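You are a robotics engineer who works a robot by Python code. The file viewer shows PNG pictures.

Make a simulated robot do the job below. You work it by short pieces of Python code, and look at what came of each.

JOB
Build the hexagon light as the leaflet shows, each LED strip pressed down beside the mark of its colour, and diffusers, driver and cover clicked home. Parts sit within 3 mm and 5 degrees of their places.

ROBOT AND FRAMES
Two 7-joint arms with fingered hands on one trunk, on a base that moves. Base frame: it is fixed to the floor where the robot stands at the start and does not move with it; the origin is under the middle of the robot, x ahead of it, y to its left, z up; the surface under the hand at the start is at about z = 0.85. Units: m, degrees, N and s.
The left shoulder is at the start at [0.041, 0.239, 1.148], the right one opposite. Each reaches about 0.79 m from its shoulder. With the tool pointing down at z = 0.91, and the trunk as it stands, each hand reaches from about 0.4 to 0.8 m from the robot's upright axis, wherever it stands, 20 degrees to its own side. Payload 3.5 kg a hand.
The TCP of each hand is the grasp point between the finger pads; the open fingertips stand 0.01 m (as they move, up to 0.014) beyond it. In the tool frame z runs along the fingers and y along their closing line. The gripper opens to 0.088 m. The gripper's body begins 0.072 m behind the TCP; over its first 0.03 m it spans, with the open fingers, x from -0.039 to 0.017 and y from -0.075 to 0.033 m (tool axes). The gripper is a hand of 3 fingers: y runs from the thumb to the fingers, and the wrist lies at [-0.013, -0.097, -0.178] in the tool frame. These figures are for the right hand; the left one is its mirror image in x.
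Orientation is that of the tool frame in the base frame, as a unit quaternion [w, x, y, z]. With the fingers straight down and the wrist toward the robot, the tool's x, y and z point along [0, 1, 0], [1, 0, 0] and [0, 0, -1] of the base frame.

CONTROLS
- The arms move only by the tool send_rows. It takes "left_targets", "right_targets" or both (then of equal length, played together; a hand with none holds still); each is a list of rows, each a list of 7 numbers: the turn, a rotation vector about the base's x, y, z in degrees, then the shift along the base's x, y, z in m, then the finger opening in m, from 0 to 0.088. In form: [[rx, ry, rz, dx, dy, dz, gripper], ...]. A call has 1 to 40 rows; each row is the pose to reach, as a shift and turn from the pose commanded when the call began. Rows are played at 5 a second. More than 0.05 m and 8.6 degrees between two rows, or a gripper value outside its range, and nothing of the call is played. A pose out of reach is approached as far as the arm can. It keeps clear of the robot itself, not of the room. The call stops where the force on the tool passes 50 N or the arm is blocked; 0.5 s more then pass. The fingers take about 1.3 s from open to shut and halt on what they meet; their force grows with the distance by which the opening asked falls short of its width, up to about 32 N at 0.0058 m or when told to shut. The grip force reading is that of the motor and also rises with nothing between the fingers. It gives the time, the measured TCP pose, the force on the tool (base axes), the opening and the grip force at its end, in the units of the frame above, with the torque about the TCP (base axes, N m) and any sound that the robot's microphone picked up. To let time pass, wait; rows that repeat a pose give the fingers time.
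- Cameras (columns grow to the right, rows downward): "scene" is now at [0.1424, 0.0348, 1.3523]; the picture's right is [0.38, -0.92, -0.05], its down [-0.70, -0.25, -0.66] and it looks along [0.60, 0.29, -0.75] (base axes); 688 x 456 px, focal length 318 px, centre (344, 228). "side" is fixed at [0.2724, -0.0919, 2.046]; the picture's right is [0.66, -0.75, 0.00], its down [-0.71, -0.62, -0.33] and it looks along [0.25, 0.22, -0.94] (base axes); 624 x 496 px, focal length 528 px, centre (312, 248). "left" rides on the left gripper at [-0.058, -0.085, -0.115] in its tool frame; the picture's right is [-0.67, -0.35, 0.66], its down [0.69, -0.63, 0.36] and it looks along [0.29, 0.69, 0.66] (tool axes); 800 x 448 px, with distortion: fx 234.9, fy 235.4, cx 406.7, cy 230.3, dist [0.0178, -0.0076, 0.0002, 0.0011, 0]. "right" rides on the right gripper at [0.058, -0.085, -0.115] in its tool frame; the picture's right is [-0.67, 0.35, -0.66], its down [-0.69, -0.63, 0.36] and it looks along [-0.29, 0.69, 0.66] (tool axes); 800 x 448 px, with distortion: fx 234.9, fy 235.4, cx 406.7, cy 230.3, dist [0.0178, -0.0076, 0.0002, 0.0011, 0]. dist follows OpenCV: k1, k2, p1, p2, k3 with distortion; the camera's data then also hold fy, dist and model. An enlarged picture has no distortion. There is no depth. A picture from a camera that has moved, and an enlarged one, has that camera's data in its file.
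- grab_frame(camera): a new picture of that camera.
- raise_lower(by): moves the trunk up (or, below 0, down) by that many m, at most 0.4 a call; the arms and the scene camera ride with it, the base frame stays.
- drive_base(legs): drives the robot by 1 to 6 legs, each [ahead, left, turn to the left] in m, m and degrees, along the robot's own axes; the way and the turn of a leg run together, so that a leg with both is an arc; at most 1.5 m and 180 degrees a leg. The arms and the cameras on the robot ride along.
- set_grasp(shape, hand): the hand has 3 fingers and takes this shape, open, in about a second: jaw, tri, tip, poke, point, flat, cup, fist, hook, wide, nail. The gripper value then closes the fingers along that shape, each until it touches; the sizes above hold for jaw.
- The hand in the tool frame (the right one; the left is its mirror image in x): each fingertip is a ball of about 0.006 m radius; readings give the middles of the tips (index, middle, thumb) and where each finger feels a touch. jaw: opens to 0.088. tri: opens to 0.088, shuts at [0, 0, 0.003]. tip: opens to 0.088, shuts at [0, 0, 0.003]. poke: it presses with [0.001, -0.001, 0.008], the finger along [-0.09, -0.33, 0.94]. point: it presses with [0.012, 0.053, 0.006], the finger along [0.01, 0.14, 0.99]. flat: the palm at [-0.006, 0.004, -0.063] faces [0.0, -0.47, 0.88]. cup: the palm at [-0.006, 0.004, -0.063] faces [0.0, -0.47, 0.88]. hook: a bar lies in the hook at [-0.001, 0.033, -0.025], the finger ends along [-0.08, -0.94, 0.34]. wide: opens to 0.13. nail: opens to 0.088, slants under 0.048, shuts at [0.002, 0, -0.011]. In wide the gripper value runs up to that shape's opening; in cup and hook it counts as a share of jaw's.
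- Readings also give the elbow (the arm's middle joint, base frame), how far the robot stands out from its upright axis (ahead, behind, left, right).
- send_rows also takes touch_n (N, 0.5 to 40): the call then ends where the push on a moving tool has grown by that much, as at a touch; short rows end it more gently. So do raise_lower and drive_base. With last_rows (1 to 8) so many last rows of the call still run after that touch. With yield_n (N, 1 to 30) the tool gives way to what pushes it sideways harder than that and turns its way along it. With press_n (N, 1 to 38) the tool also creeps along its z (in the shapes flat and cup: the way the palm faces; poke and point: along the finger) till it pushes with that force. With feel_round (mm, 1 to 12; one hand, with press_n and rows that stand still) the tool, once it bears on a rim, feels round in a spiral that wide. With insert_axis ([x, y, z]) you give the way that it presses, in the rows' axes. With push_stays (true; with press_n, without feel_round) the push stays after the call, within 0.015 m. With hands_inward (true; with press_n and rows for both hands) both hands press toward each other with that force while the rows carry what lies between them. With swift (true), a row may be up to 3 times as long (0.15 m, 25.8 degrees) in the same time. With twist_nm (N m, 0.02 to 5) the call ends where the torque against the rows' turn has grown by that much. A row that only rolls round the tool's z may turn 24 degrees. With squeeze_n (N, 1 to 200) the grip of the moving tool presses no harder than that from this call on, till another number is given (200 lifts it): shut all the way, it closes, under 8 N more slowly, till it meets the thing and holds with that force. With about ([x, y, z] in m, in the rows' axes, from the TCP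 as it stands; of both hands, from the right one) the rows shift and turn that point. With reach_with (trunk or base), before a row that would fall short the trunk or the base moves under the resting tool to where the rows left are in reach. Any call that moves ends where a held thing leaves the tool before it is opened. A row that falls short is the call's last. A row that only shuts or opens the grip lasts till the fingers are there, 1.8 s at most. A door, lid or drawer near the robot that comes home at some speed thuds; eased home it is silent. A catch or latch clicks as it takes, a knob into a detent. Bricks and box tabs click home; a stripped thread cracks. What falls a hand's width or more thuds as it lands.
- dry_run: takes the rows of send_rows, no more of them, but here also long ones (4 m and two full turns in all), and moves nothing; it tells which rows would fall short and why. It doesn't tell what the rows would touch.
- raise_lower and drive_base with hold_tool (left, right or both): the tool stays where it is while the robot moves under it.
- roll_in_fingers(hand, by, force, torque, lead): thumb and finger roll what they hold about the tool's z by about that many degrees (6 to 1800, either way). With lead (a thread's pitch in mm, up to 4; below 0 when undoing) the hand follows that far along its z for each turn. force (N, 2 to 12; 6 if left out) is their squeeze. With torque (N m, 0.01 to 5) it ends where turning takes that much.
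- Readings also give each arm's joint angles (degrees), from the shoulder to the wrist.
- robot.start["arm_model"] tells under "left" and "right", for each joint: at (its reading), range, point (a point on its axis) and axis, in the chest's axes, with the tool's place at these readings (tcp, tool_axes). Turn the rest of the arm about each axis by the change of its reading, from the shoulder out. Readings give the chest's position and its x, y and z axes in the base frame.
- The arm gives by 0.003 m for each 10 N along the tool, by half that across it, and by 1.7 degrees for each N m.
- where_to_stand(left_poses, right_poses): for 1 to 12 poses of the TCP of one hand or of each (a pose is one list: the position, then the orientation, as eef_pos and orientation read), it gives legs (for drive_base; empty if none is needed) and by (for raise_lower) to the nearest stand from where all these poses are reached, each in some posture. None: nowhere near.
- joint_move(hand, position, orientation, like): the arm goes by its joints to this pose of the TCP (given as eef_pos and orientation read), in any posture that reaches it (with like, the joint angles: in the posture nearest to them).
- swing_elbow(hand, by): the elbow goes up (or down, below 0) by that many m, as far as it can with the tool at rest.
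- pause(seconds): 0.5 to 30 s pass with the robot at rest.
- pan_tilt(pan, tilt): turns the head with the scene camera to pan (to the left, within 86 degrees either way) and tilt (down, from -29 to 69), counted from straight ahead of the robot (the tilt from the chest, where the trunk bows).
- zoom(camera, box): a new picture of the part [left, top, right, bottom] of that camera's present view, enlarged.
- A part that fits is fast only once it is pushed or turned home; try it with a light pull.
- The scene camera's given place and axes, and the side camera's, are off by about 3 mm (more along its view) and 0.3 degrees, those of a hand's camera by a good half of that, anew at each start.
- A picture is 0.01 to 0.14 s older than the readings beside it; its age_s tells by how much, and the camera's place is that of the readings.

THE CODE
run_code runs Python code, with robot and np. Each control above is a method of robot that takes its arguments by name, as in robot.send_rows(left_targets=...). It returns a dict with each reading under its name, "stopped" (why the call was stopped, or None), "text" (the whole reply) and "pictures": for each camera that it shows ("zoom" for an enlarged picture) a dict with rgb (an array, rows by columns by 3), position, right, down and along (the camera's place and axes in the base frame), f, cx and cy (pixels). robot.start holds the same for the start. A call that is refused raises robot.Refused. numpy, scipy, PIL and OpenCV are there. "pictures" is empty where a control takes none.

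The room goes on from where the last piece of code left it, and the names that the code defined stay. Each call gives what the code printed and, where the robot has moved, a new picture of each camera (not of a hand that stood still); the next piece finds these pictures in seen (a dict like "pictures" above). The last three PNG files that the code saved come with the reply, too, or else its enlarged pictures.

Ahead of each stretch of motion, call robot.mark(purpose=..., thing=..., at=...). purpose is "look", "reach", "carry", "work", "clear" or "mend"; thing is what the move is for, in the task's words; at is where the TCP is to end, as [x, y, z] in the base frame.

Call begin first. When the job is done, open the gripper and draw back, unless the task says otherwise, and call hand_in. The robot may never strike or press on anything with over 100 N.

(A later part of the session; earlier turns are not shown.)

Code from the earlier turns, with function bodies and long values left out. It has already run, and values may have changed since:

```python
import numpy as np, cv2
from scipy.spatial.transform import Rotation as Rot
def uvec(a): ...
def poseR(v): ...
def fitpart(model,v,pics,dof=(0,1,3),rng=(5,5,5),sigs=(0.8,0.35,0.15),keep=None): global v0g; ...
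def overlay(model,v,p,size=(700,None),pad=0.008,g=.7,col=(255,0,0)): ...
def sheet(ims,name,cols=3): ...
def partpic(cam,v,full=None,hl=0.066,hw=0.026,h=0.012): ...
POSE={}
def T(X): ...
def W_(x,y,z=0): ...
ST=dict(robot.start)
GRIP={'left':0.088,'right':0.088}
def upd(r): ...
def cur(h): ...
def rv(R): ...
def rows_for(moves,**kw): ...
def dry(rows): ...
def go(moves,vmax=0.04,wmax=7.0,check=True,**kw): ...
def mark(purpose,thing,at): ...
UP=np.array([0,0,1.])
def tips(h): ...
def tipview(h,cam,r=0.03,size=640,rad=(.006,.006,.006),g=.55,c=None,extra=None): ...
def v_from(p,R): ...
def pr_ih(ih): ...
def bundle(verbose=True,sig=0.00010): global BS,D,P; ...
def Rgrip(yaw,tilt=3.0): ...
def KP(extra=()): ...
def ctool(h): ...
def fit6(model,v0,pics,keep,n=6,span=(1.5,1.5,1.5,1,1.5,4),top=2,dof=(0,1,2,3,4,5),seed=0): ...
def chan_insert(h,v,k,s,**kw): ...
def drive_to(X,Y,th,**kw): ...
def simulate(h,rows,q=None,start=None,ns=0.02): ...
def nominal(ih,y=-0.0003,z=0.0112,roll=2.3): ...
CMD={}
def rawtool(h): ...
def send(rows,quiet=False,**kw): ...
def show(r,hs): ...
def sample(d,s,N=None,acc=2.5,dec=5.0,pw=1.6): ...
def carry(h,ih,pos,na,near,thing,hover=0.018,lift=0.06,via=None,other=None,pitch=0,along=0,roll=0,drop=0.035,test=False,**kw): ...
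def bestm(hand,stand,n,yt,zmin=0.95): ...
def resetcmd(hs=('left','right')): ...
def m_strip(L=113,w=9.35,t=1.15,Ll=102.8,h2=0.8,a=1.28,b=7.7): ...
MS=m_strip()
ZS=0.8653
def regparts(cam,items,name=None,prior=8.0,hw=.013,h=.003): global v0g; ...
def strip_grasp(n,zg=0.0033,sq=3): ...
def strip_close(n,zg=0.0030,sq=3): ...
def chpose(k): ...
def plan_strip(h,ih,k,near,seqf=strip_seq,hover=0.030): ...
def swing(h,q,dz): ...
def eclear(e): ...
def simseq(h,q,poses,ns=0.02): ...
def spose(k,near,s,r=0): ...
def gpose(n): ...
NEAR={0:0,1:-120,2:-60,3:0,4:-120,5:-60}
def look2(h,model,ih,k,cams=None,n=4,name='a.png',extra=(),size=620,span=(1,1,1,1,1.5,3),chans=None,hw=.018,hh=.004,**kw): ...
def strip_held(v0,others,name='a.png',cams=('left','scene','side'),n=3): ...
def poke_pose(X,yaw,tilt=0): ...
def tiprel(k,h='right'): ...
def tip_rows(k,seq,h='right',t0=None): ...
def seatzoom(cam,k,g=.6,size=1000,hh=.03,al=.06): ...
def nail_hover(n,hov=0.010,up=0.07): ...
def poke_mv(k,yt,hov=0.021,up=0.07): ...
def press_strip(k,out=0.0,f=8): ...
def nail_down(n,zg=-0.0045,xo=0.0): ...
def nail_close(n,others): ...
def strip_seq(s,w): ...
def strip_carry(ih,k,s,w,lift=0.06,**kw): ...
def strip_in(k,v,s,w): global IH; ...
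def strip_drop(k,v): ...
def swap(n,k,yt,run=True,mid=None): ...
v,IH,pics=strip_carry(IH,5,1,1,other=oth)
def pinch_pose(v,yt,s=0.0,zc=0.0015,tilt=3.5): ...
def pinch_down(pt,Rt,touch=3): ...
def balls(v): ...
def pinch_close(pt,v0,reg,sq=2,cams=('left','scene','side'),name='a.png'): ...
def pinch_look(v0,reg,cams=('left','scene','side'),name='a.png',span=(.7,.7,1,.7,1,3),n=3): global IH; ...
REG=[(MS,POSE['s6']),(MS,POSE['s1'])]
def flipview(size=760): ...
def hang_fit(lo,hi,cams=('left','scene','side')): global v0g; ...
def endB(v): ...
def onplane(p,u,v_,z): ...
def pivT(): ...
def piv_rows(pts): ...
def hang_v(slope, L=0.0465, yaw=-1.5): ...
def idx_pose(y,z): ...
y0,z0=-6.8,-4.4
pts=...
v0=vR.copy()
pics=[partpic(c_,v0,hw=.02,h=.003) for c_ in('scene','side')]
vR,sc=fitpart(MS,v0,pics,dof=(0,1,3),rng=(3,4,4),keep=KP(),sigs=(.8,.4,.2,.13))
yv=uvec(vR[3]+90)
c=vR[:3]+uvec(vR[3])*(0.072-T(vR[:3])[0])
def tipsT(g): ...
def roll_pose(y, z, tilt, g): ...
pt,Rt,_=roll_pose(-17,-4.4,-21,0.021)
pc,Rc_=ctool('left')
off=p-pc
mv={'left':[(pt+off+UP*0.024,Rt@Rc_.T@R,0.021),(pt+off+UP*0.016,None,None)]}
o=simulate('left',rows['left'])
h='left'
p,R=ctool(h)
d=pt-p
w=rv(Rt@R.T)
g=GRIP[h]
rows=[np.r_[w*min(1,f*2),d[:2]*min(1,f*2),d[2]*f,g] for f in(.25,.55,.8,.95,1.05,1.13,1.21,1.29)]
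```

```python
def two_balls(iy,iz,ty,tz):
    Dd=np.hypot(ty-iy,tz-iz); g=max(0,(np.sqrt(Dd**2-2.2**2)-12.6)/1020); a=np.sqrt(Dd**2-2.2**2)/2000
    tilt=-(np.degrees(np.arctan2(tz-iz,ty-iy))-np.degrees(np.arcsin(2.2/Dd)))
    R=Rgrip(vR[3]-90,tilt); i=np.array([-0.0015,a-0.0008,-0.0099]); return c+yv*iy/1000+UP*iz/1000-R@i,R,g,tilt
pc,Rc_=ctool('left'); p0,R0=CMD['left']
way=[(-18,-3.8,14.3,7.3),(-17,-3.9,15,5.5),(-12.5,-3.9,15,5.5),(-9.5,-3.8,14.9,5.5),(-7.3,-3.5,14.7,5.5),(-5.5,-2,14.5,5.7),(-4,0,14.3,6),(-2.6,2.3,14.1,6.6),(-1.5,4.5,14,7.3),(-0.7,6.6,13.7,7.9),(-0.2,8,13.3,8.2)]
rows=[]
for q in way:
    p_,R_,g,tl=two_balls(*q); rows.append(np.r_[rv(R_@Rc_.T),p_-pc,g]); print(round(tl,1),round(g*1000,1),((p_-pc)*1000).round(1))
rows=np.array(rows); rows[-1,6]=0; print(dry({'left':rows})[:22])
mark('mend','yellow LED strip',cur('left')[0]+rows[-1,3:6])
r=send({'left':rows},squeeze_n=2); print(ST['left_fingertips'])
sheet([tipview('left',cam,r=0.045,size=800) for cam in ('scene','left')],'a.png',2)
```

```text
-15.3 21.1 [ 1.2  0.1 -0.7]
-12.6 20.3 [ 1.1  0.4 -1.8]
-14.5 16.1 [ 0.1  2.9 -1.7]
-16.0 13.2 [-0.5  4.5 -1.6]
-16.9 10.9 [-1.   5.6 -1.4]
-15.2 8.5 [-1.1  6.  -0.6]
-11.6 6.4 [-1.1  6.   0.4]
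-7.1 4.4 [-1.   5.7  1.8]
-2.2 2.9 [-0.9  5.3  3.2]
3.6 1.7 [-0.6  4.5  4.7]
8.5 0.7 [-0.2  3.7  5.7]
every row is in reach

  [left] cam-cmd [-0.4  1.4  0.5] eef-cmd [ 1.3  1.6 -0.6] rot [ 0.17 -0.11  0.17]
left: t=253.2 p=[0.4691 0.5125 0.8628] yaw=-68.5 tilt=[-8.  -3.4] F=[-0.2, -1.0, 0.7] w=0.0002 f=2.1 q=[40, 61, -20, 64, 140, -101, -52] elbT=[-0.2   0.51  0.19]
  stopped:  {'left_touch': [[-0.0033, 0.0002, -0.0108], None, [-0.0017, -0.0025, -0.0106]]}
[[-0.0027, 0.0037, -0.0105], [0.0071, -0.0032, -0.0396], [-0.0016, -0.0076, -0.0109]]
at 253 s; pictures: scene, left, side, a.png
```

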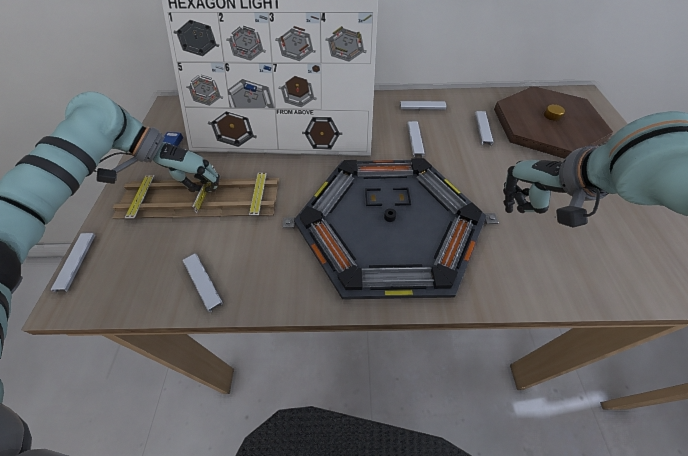

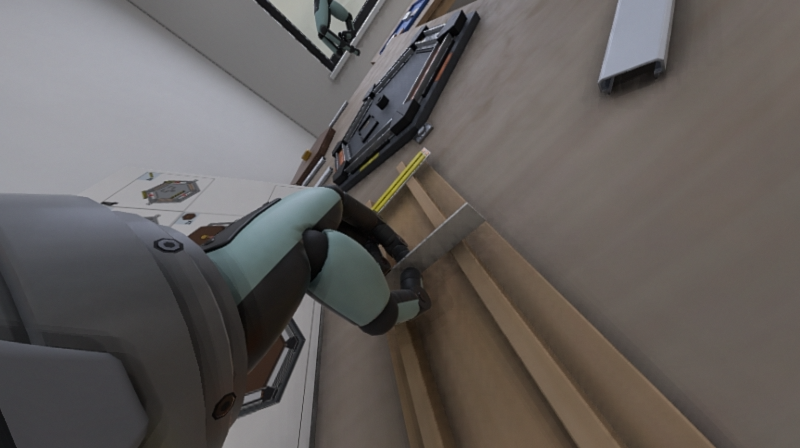

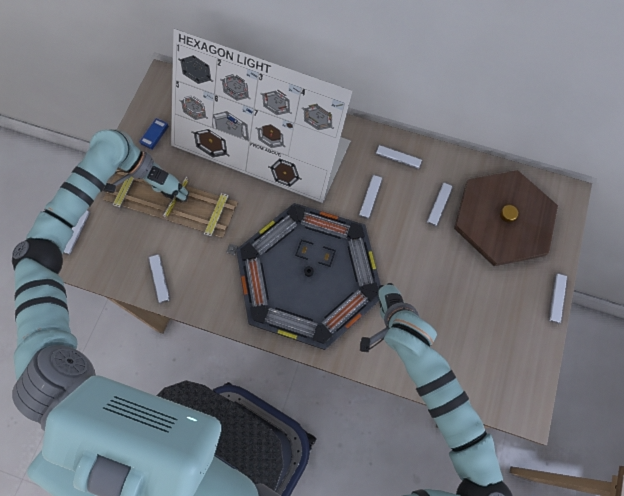

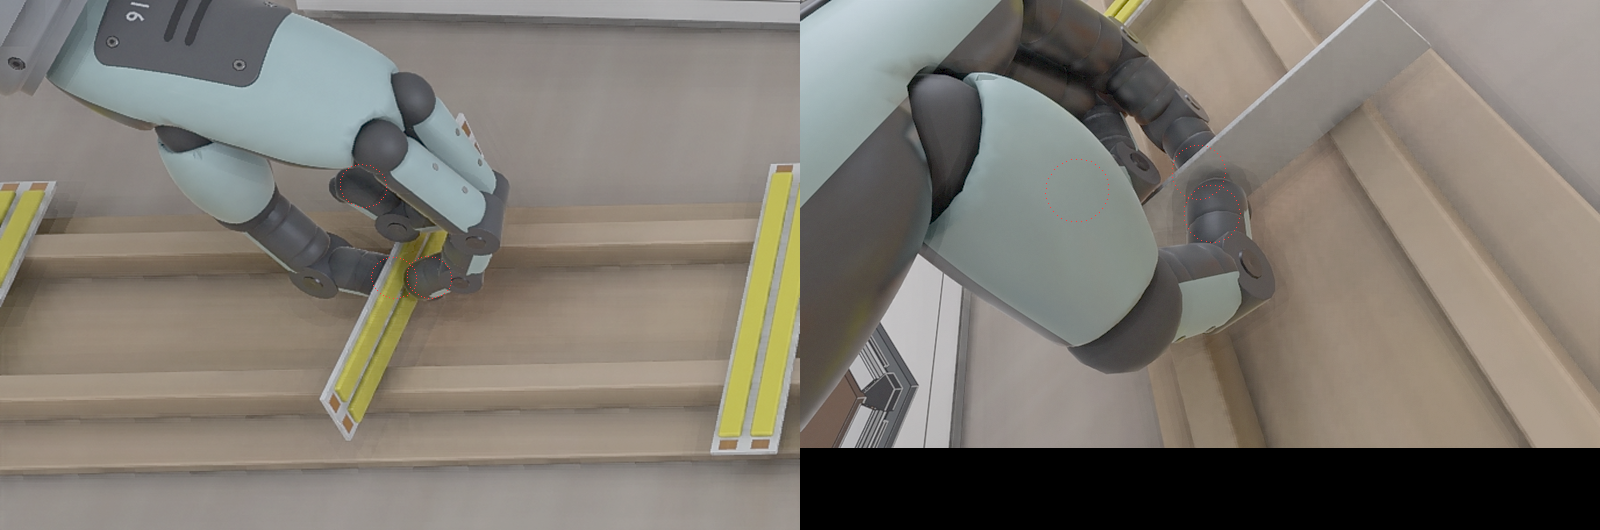

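```python
regparts('left',REG,hw=.02,h=.01)
p,R=ctool('left'); pv=p+R@np.array([-0.002,-0.003,-0.0108]); ex=uvec(vR[3]); ez=R[:,1]; ey=np.cross(ez,ex)
v0=v_from(pv+ex*0.004,np.stack([ex,ey,ez],1)); pics=[partpic(c_,v0,hw=.016,h=.003) for c_ in('left','scene','side')]
v,sc=fit6(MS,v0,pics,KP(),n=6,span=(1.5,1.5,1.5,2,2,5)); Rv=poseR(v)
print(sc,np.array([[(v[:3]+Rv@[x,y,0]-c)@yv*1000,(v[:3]+Rv@[x,y,0]-c)[2]*1000] for x in(-.03,.03) for y in(-.0093,.0093)]).round(1))
tp=tips('left')[[0,2]]-cur('left')[0]+p; print([((t_-c)@yv*1000,(t_-c)[2]*1000) for t_ in tp])
sheet([overlay(MS,v,p_,(620,)) for p_ in pics],'a.png')
```

```text
regparts [ 1.2   1.8  -0.88 -0.25 -0.24  0.71] 0.401 tool shift [-0.3  2.1 -1.1] vs eef [-2.   1.8  0. ] vs cmd [-0.7  3.5 -0.6]
0.3908516366096212 [[12.7 -1.3]
 [12.9 17.3]
 [ 7.7 -1.1]
 [ 7.9 17.5]]
[(np.float64(4.503928572653038), np.float64(8.449663452608004)), (np.float64(15.732617028559925), np.float64(7.144324939045932))]
at 253 s; pictures: a.png
```

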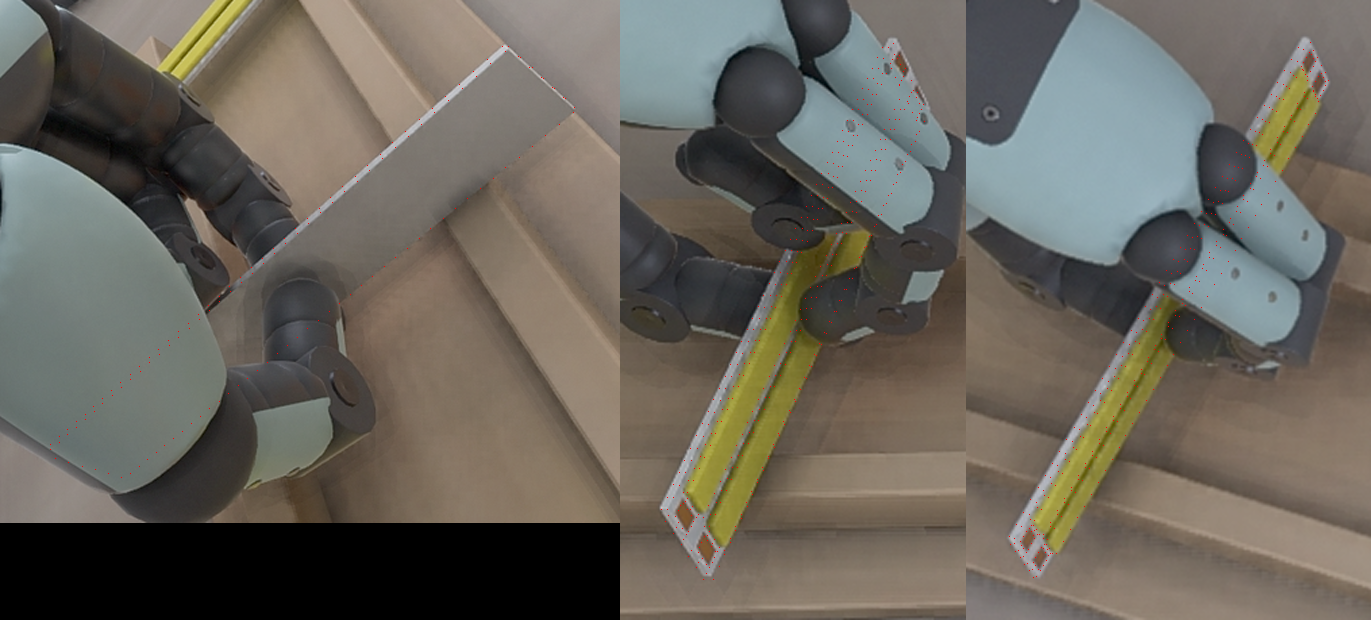

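```python
pl,Rl,_,_=two_balls(*way[-1]); rows=[]
for q in[(1.0,9.2,14.3,7.4),(2.2,9.7,20,7.7),(4.0,10.2,30,8.7),(6.5,10.7,42,9.7),(9,11.7,49,11.2),(9.8,13,50,13)]:
    p_,R_,g,tl=two_balls(*q); rows.append(np.r_[rv(R_@Rl.T),p_-pl,g]); print(round(tl,1),round(g*1000,1),((p_-pl)*1000).round(1))
rows=np.array(rows); rows[0,6]=0; rows[-1,6]=0.027; rows[-2,6]=0.027
mark('mend','yellow LED strip',cur('left')[0]+rows[-1,3:6])
r=send({'left':rows}); print(ST['left_fingertips'])
sheet([tipview('left',cam,r=0.045,size=800) for cam in ('scene','left')],'a.png',2)
```

```text
17.1 0.6 [ 0.2 -0.4  0.7]
13.5 5.1 [-1.3  3.4  0.8]
8.1 13.1 [-3.9  9.8  1.3]
5.2 22.4 [-6.8 17.   2. ]
3.9 26.8 [-8.6 21.7  3.2]
3.1 27.0 [-9.  22.7  4.7]
  [left] cam-cmd [-0.1  2.9  0.9] eef-cmd [ 1.  3. -1.] rot [ 0.35 -0.09  0.12]
left: t=254.8 p=[0.4599 0.5365 0.8672] yaw=-68.3 tilt=[-3.  -1.6] F=[0.3, -0.6, 0.1] w=0.0269 f=0.0 q=[41, 63, -21, 64, 138, -103, -51] elbT=[-0.2   0.51  0.2 ]
[[-0.0014, 0.0189, -0.0111], [0.0071, -0.0032, -0.0396], [-0.0013, -0.0197, -0.0107]]
at 255 s; pictures: scene, left, side, a.png
```

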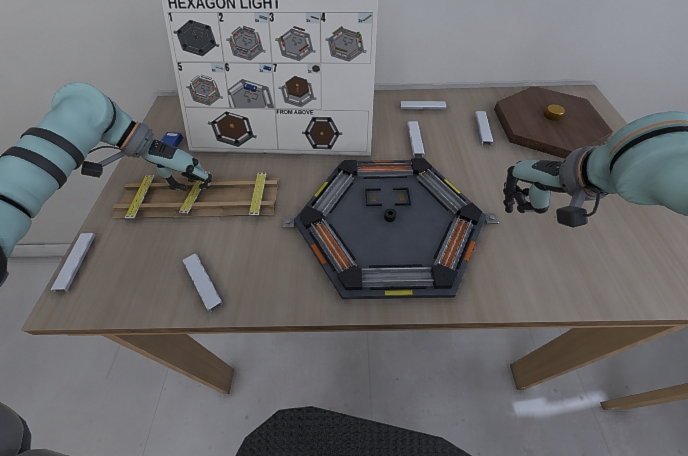

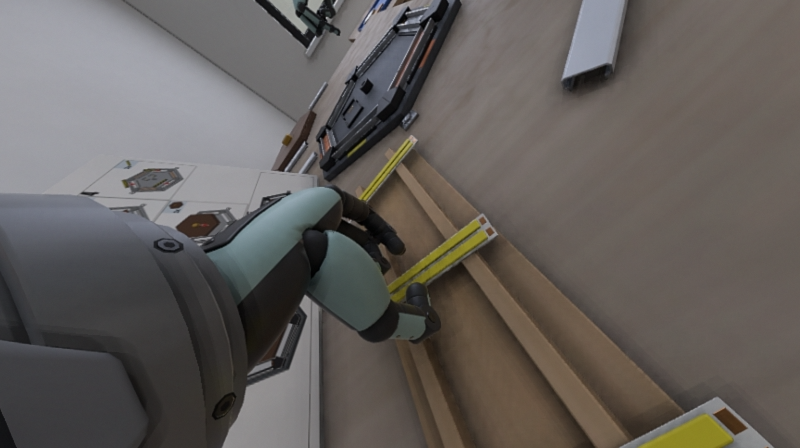

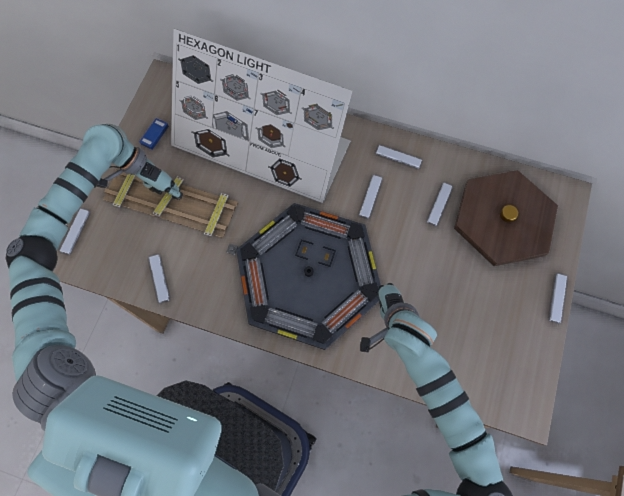

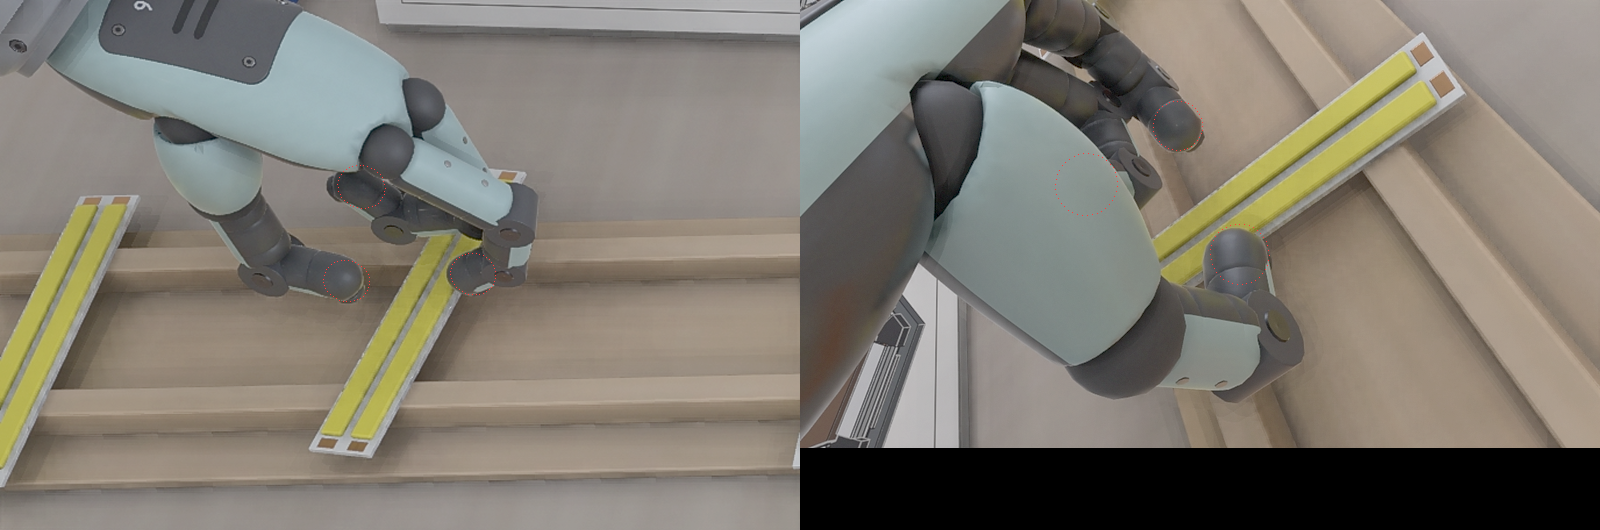

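```python
resetcmd()
PIN=np.array([-0.0015,-0.0015,-0.0108]); PV=np.array([-0.002,-0.0017,-0.0104])
v0=np.r_[W_(0.075,0.379)[:2],ZS,P[3]-7,0,0]
pics=[partpic(c_,v0,hw=.022,h=.003) for c_ in('scene','side')]
v_,sc=fitpart(MS,v0,pics,dof=(0,1,3),rng=(4,6,6),keep=KP(),sigs=(.8,.4,.2,.13)); print(sc,T(v_[:3])*1000,v_[3]-P[3]); POSE['s3']=v_
sheet([overlay(MS,v_,p_,(620,)) for p_ in pics],'b.png')
RACK=['s1','s3','s6']
def strip_take(n):
    global IH
    reg=[(MS,POSE[m]) for m in RACK]
    regparts('left',reg,hw=.02,h=.01); pt,Rt=pinch_pose(POSE[n],-90); mark('reach','yellow LED strip',pt)
    r=pinch_down(pt,Rt,touch=4)
    regparts('left',reg,hw=.02,h=.01); e=(pt-ctool('left')[0])*1000; print('left to go',e.round(1),balls(POSE[n]))
    assert np.linalg.norm(e)<2.6
    v=pinch_close(pt,POSE[n].copy(),reg); print(pr_ih(IH)); RACK.remove(n); return v
if sc>0.4: v=strip_take('s3')
```

```text
0.26616916986770717 [ 74.9 383.7  14.2] -2.9297139147979223
at 255 s; pictures: b.png
```

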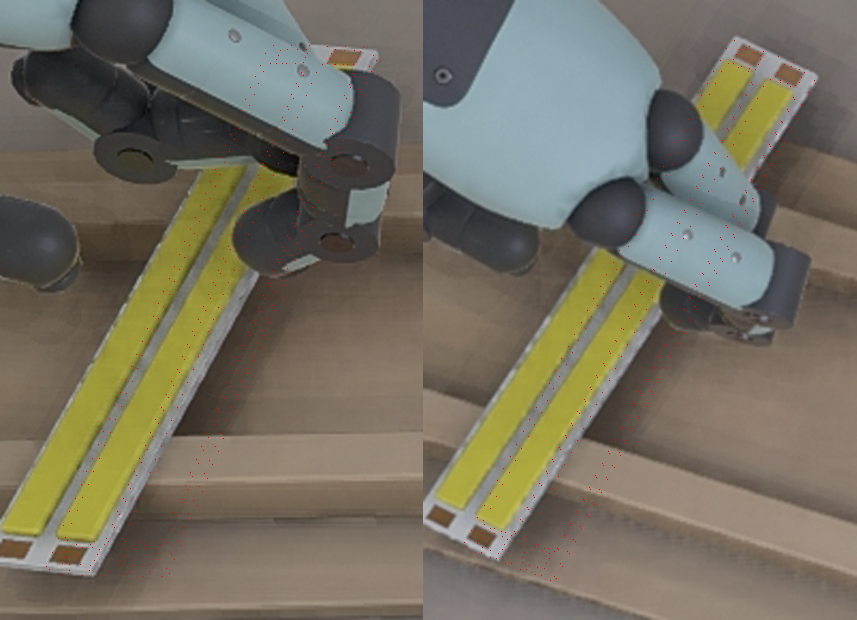

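```python
v0=np.r_[W_(0.075,0.387)[:2],ZS,P[3]-12,0,0]
pics=[partpic(c_,v0,hw=.022,h=.003) for c_ in('scene','side')]
v_,sc=fitpart(MS,v0,pics,dof=(0,1,3),rng=(4,6,6),keep=KP(),sigs=(.8,.4,.2,.13)); print(sc,T(v_[:3])*1000,v_[3]-P[3]); POSE['s3']=v_
sheet([overlay(MS,v_,p_,(620,)) for p_ in pics],'b.png')
regparts('left',[(MS,POSE[m]) for m in RACK],hw=.02,h=.01); print(balls(v_)); pt,Rt=pinch_pose(POSE['s3'],-90); print((pt-ctool('left')[0])*1000,rv(Rt@ctool('left')[1].T))
```

```text
0.4412144112837823 [ 75.8 389.2  14.2] -8.819947100605436
regparts [ 0.9   0.37 -0.1  -0.55  0.3   0.5 ] 0.434 tool shift [-0.5  0.7 -0.9] vs eef [-1.7  0.7  1. ] vs cmd [-0.5  0.7 -0.9]
[[0.7, -19.5, 15.0], [-4.2, 18.7, 12.5]]
[  1.9066  -0.5241 -12.0821] [-0.5214  0.0793 -7.5614]
at 255 s; pictures: b.png
```

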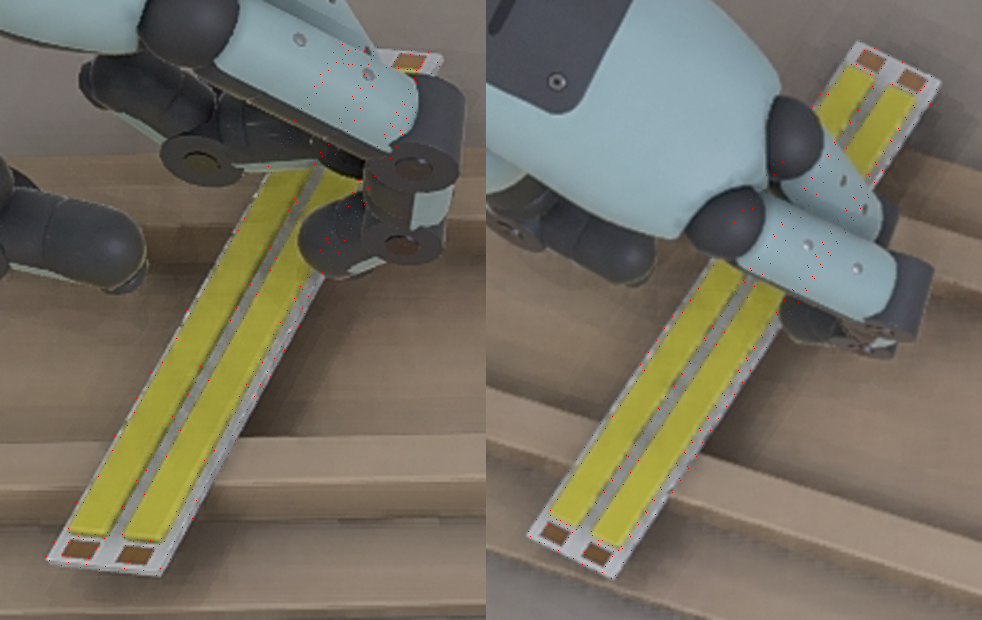

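```python
v=strip_take('s3')
```

```text
regparts [ 0.84  0.38 -0.1  -0.53  0.38  0.42] 0.434 tool shift [-0.5  0.7 -0.9] vs eef [-1.7  0.7  1. ] vs cmd [-0.5  0.7 -0.9]
delta [  1.9  -0.5 -12.1] [-0.52  0.05 -7.56]
  [left] cam-cmd [ 0.5 -2.2 -1.6] eef-cmd [ 0.2 -2.2 -1.8] rot [-0.12 -0.03  0.16]
left: t=256.1 p=[0.4608 0.5337 0.8552] yaw=-76.0 tilt=[-3.6 -1. ] F=[0.1, -0.3, 0.5] w=0.0268 f=0.1 q=[45, 60, -23, 56, 141, -111, -56] elbT=[-0.18  0.5   0.19]
regparts [ 0.21 -0.13 -1.11 -0.56  1.13  1.02] 0.433 tool shift [-1.   1.1  0.1] vs eef [-0.7  1.1  0.3] vs cmd [-0.5 -1.1 -1.5]
left to go [-0.   1.9  0.6] [[-0.3, -22.2, 2.4], [-0.2, 16.3, -0.3]]
  [left] cam-cmd [ 0.1 -2.3 -1.2] eef-cmd [ 2.2 -1.5 -2.5] rot [-0.04 -0.14  0.11]
left: t=257.6 p=[0.4628 0.5363 0.8551] yaw=-76.0 tilt=[-3.6 -1. ] F=[0.3, 0.3, 0.1] w=0.0147 f=2.3 q=[45, 60, -23, 56, 141, -111, -56] elbT=[-0.18  0.5   0.19]
  stopped:  {'left_touch': [[-0.0015, 0.008, -0.0104], None, [-0.0021, -0.0109, -0.0104]]}
[[-0.0021, 0.0116, -0.0098], [0.0071, -0.0025, -0.0423], [-0.0024, -0.016, -0.0103]]
regparts [-0.24  0.97 -0.25 -0.55  1.98 -0.11] 0.426 tool shift [-0.2  1.4 -1. ] vs eef [-2.3  0.6  0.3] vs cmd [-0.1 -0.9 -2.2]
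0.431 moved [-0.1  0.1  0.2 -0.4 -0.   0.7] balls [[-0.0, -13.1, 0.5], [-0.5, 14.4, -0.9]] T [ 75.7 389.3  14.4] [-9.2 -0.   0.7]
in hand: [ -1.96  -1.54 -10.21] mm, turn [4.06 0.2  0.4 ]
at 258 s; pictures: scene, left, side, a.png
```

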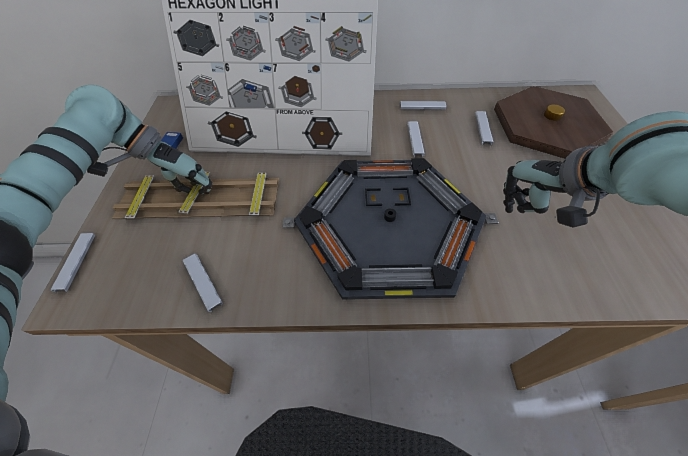

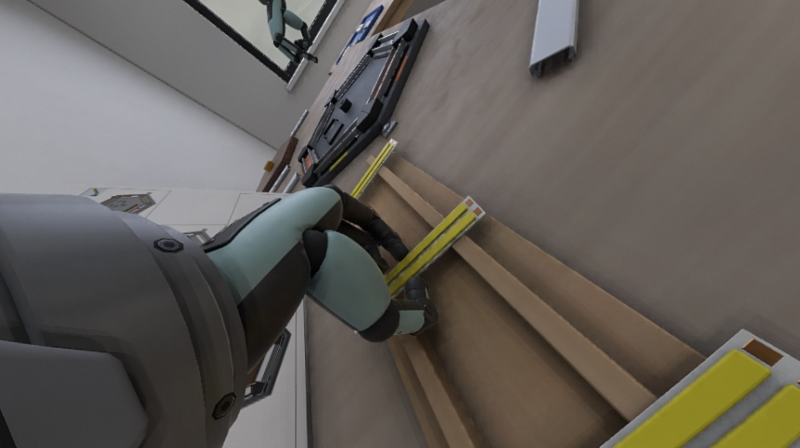

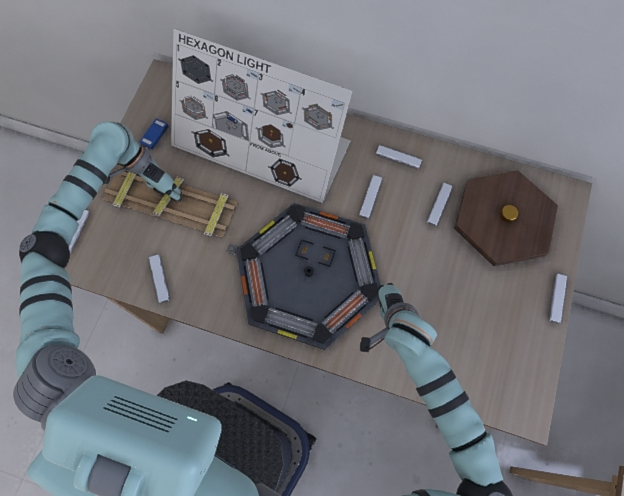

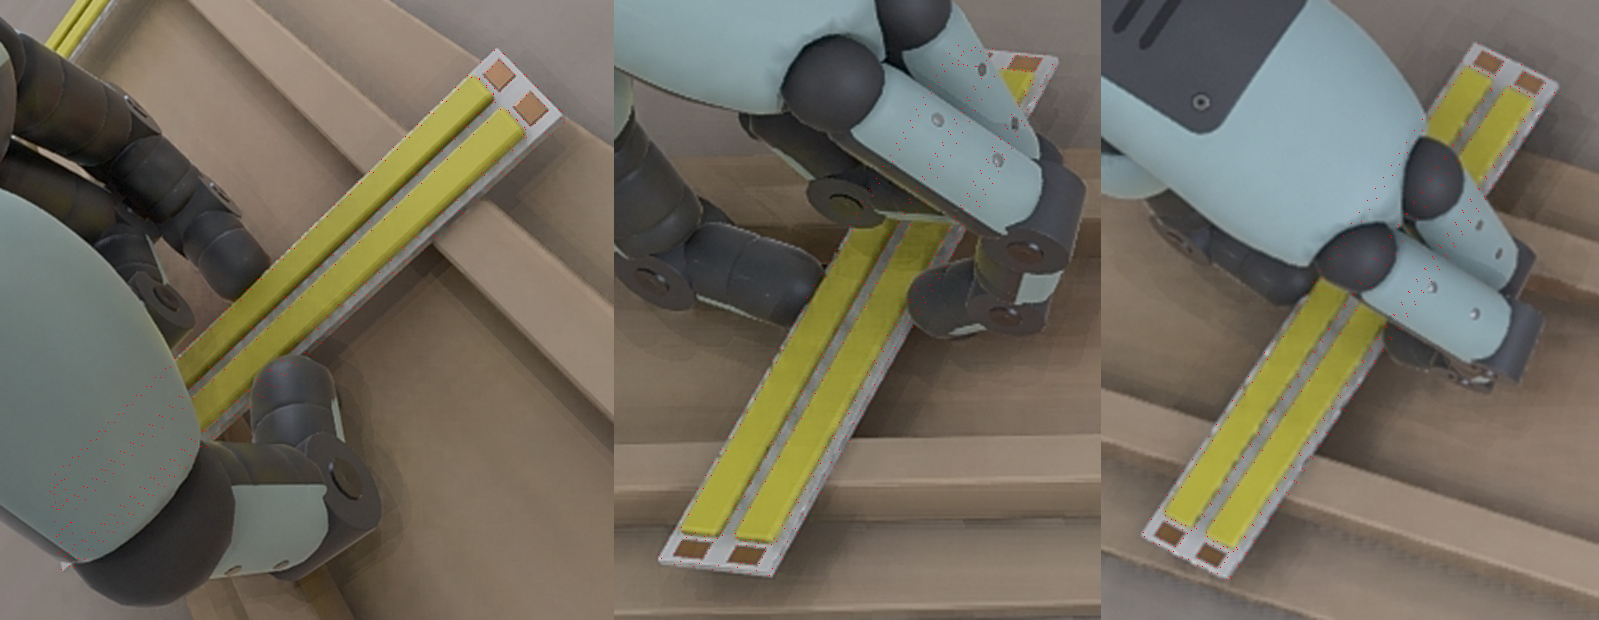

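```python
S=[]
for i in range(3):
    r=upd(robot.pause(seconds=0.5)); S.append([r['left_touch'][0],r['left_touch'][2]]); print(ST['time_s'],ST['left_width'],r['left_touch'],r.get('left_mean force'))
print((np.mean(S,0)*1000).round(1))
v=pinch_look(POSE['s3'].copy(),[(MS,POSE[m]) for m in ('s1','s3','s6')]); print(pr_ih(IH))
```

```text
258.1 0.0142 [[-0.002, 0.0081, -0.0099], None, [-0.0019, -0.011, -0.0107]] [-0.27, 0.04, 0.8]
258.6 0.0142 [[-0.0022, 0.0086, -0.0099], None, [-0.0022, -0.011, -0.0107]] [0.21, 0.15, 0.24]
259.1 0.0142 [[-0.0019, 0.0078, -0.0098], None, [-0.002, -0.0112, -0.0113]] [-0.04, 0.33, -0.09]
[[ -2.    8.2  -9.9]
 [ -2.  -11.1 -10.9]]
regparts [ 0.39  1.01 -0.19 -0.55  1.24  0.38] 0.429 tool shift [-0.2  1.4 -1.1] vs eef [-2.3  0.6  0.1] vs cmd [-0.2 -0.9 -2.3]
0.438 moved [-0.  -0.2  0.1 -0.4 -0.1  0.7] balls [[-0.1, -12.8, 0.6], [-0.6, 14.8, -0.9]] T [ 75.7 389.   14.3] [-9.2 -0.1  0.7]
in hand: [ -1.94  -1.19 -10.15] mm, turn [4.12 0.11 0.41]
at 259 s; pictures: scene, side, a.png
```

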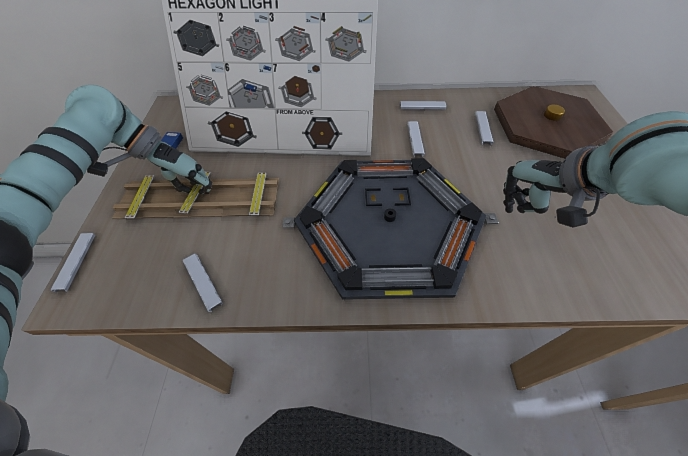

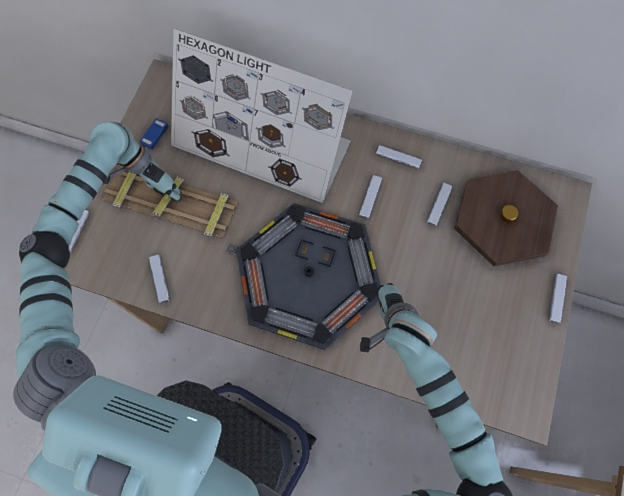

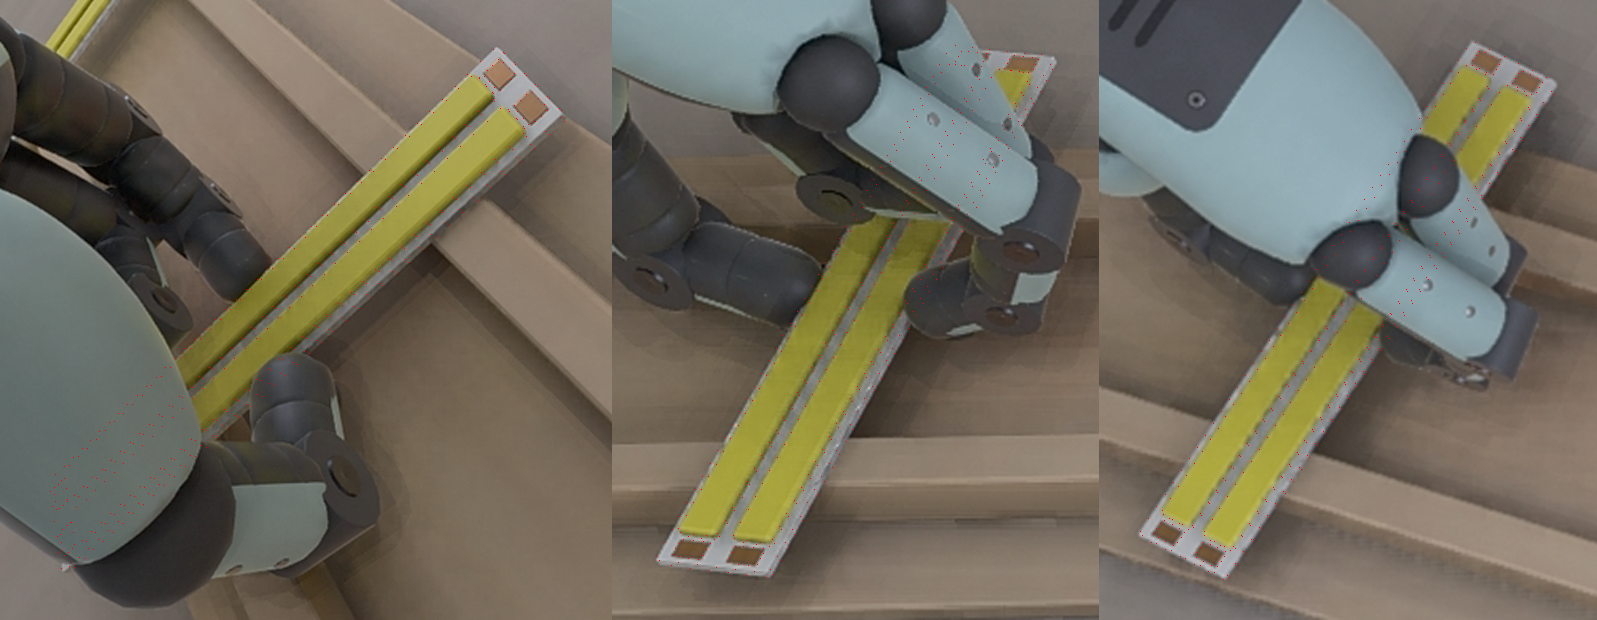

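```python
def strip_seq(s,w):
    return [(0.3*s,0,24.3,-1.3*s*w,-11.3*s,0,None,2),(0.7*s,0,20.9,-1.2*s*w,-11.3*s,0,None,1),(1.2*s,0,17.5,1.0*s*w,-11.6*s,0,None,4),(1.5*s,0,16.0,0.3*s*w,-11.8*s,0,None,2)]
def strip_carry(ih,k,s,w,lift=0.04,**kw):
    pos,na=chpose(k); a=strip_seq(s,w)[0]
    o=carry('left',ih,pos,na,NEAR[k],kw.pop('thing',('orange' if k%2==0 else 'yellow')+' LED strip'),hover=0.029,pitch=a[4],roll=0,along=a[0]/1000,lift=lift,drop=0.012,**kw)
    if kw.get('test'): return o
    if ST['stopped']: return None,ih,None
    return look2('left',MS,ih,k,span=(1,1,1,1,3,3))
def lowpath(rows,ih):
    # lowest corner of the carried strip over the table along the rows
    p0,R0=ctool('left'); out=[]
    for r_ in rows:
        R=Rot.from_rotvec(np.radians(r_[:3])).as_matrix()@R0; pc=p0+r_[3:6]+R@ih[0]; Rv=R@ih[1]
        out.append((int(T(pc)[1]*1000),round(min(T(pc+Rv@[a,b,0])[2] for a in(-.0565,.0565) for b in(-.009,.009))*1000)))
    return out
for s in(-1,1):
    rows=strip_carry(IH,1,s,1,test=True); o=simulate('left',rows['left']); print(s,len(o),min(x[2] for x in o),o[-1][0].round(),o[-1][3].round(2),dry(rows)[:22],lowpath(rows['left'],IH))
```

```text
-1 13 21.340111583767424 [  58.   37.  -30.   70.  123. -101.  -52.] [-0.13  0.37  0.16] every row is in reach
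 [(388, 21), (378, 40), (349, 55), (314, 59), (279, 59), (244, 56), (208, 52), (173, 48), (143, 43), (123, 38), (112, 34), (108, 31), (108, 30)]
1 13 19.93034860148836 [  73.   28.  -39.   38.  140. -122.  -40.] [-0.1   0.3   0.21] every row is in reach
 [(388, 21), (378, 40), (349, 54), (314, 59), (279, 59), (243, 56), (208, 52), (173, 47), (143, 42), (123, 38), (112, 34), (108, 31), (108, 30)]
at 259 s; pictures: scene, side
```

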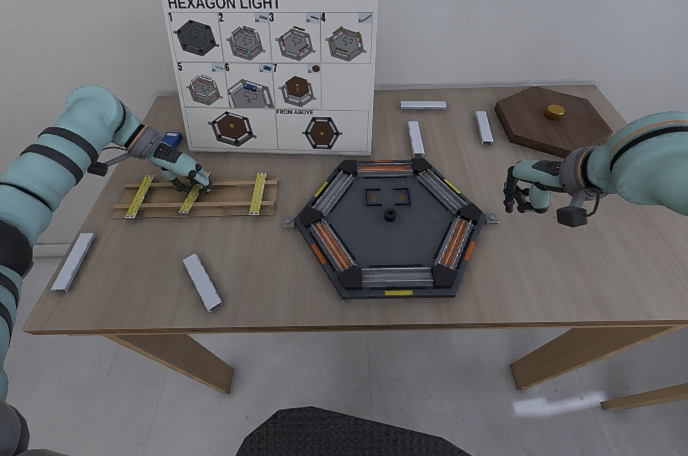

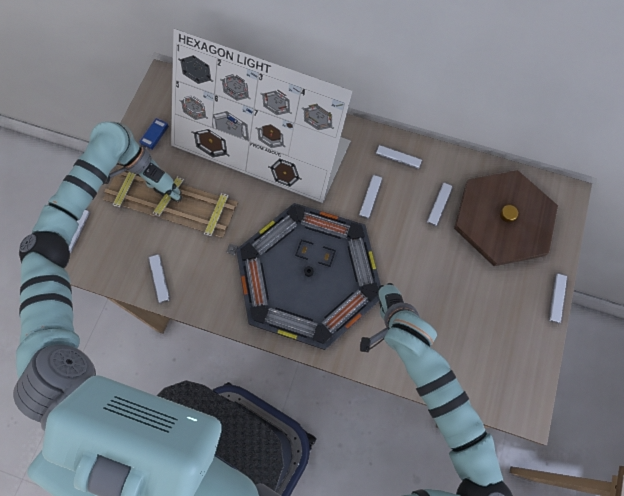

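```python
v,IH,pics=strip_carry(IH,1,-1,1); print(ST['left_touch'],ST['left_width'])
```

```text
[left] cam-cmd [ 1.7 -2.  -1. ] eef-cmd [ 2.8 -2.3 -2.3] rot [-0.36 -0.01  0.33]
left: t=262.4 p=[0.5611 0.2705 0.8826] yaw=-97.2 tilt=[ -5.7 -10.4] F=[-0.2, -0.4, -0.4] w=0.0141 f=2.3 q=[58, 38, -32, 71, 124, -99, -51] elbT=[-0.13  0.38  0.17]
  stopped:  {'left_touch': [[-0.0016, 0.0077, -0.0099], None, [-0.0023, -0.0107, -0.0108]]}
scene reg [('m', 2), ('m', 3), ('m', 4), ('m', 5)] raw err [ 0.04 -0.02] rms 0.04
left reg [('m', 1), ('m', 2)] raw err [ 1.65 -0.02] rms 0.02
score 0.452 rel [ 0.95  0.04 29.44  0.13 11.34  0.6 ] in hand: [ -1.85  -1.26 -10.02] mm, turn [4.85 0.33 0.49]
[[-0.0016, 0.0077, -0.0099], None, [-0.0023, -0.0107, -0.0108]] 0.0141
at 262 s; pictures: scene, left, side, a.png
```

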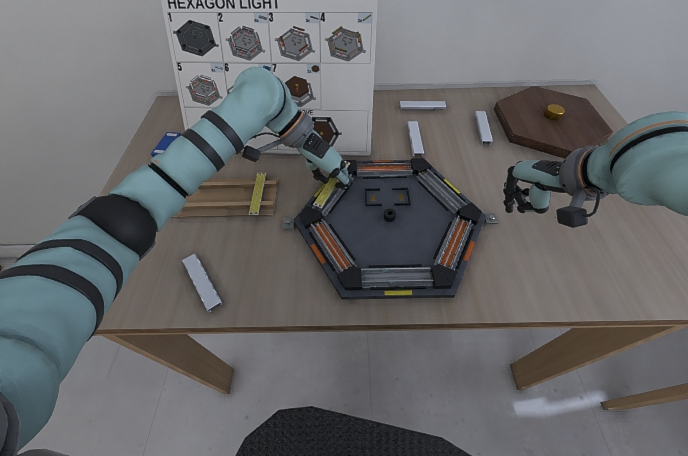

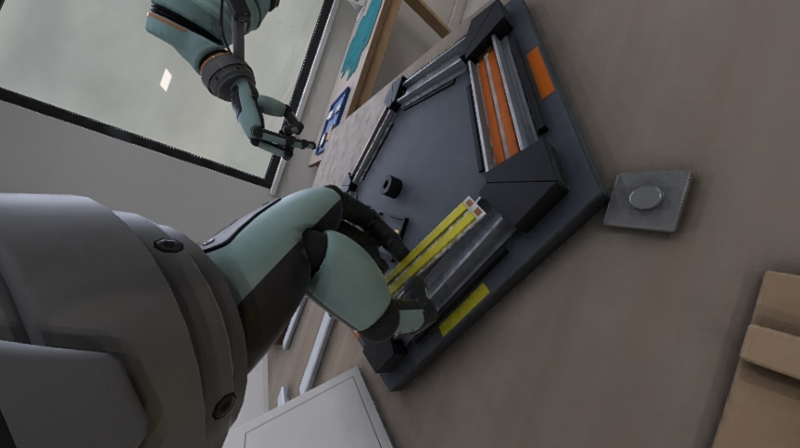

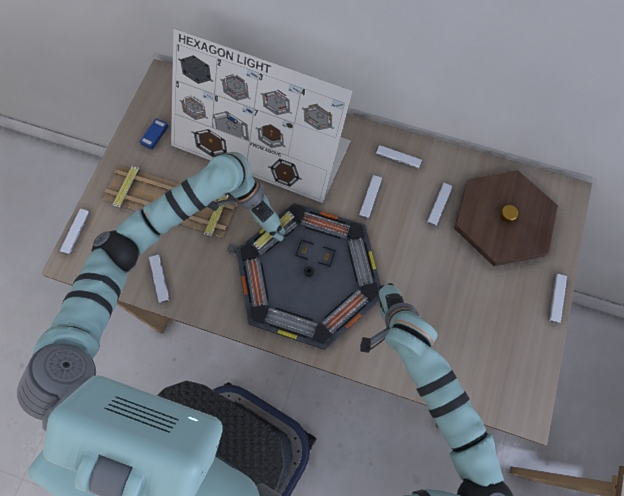

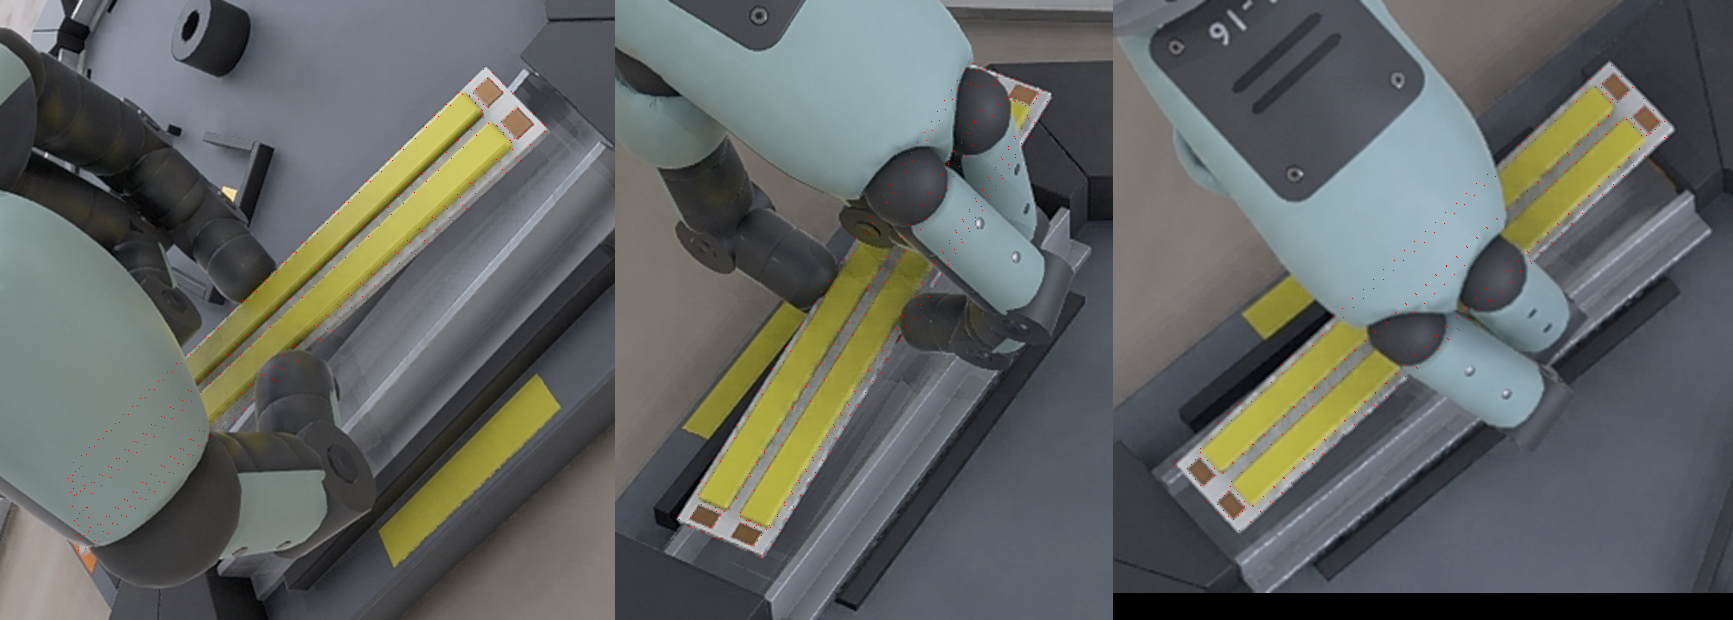

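```python
v=strip_in(1,v,-1,1)
```

```text
[left] cam-cmd [-0.  -3.1 -1.8] eef-cmd [ 1.9 -3.1 -2.1] rot [-0.35  0.07  0.13]
left: t=264.4 p=[0.5578 0.2698 0.8694] yaw=-98.0 tilt=[ -6.4 -10.7] F=[1.1, 1.4, 1.0] w=0.0141 f=1.8 q=[57, 37, -31, 71, 123, -99, -54] elbT=[-0.14  0.38  0.16]
  stopped:  {'left_touch': [[-0.0018, 0.0077, -0.0099], None, [-0.0028, -0.0108, -0.0085]]}
scene reg [('m', 2), ('m', 3), ('m', 4), ('m', 5)] raw err [ 0.01 -0.02] rms 0.04
left reg [('m', 0), ('m', 1), ('m', 2)] raw err [1.02 1.06] rms 0.08
score 0.441 rel [-1.65 -0.37 15.9  -1.23  7.92  0.31] in hand: [ -1.07  -1.24 -10.07] mm, turn [ 5.04 -3.65  1.17]
low end: up 8.11 out 0.84
at 264 s; pictures: scene, left, side, a.png
```

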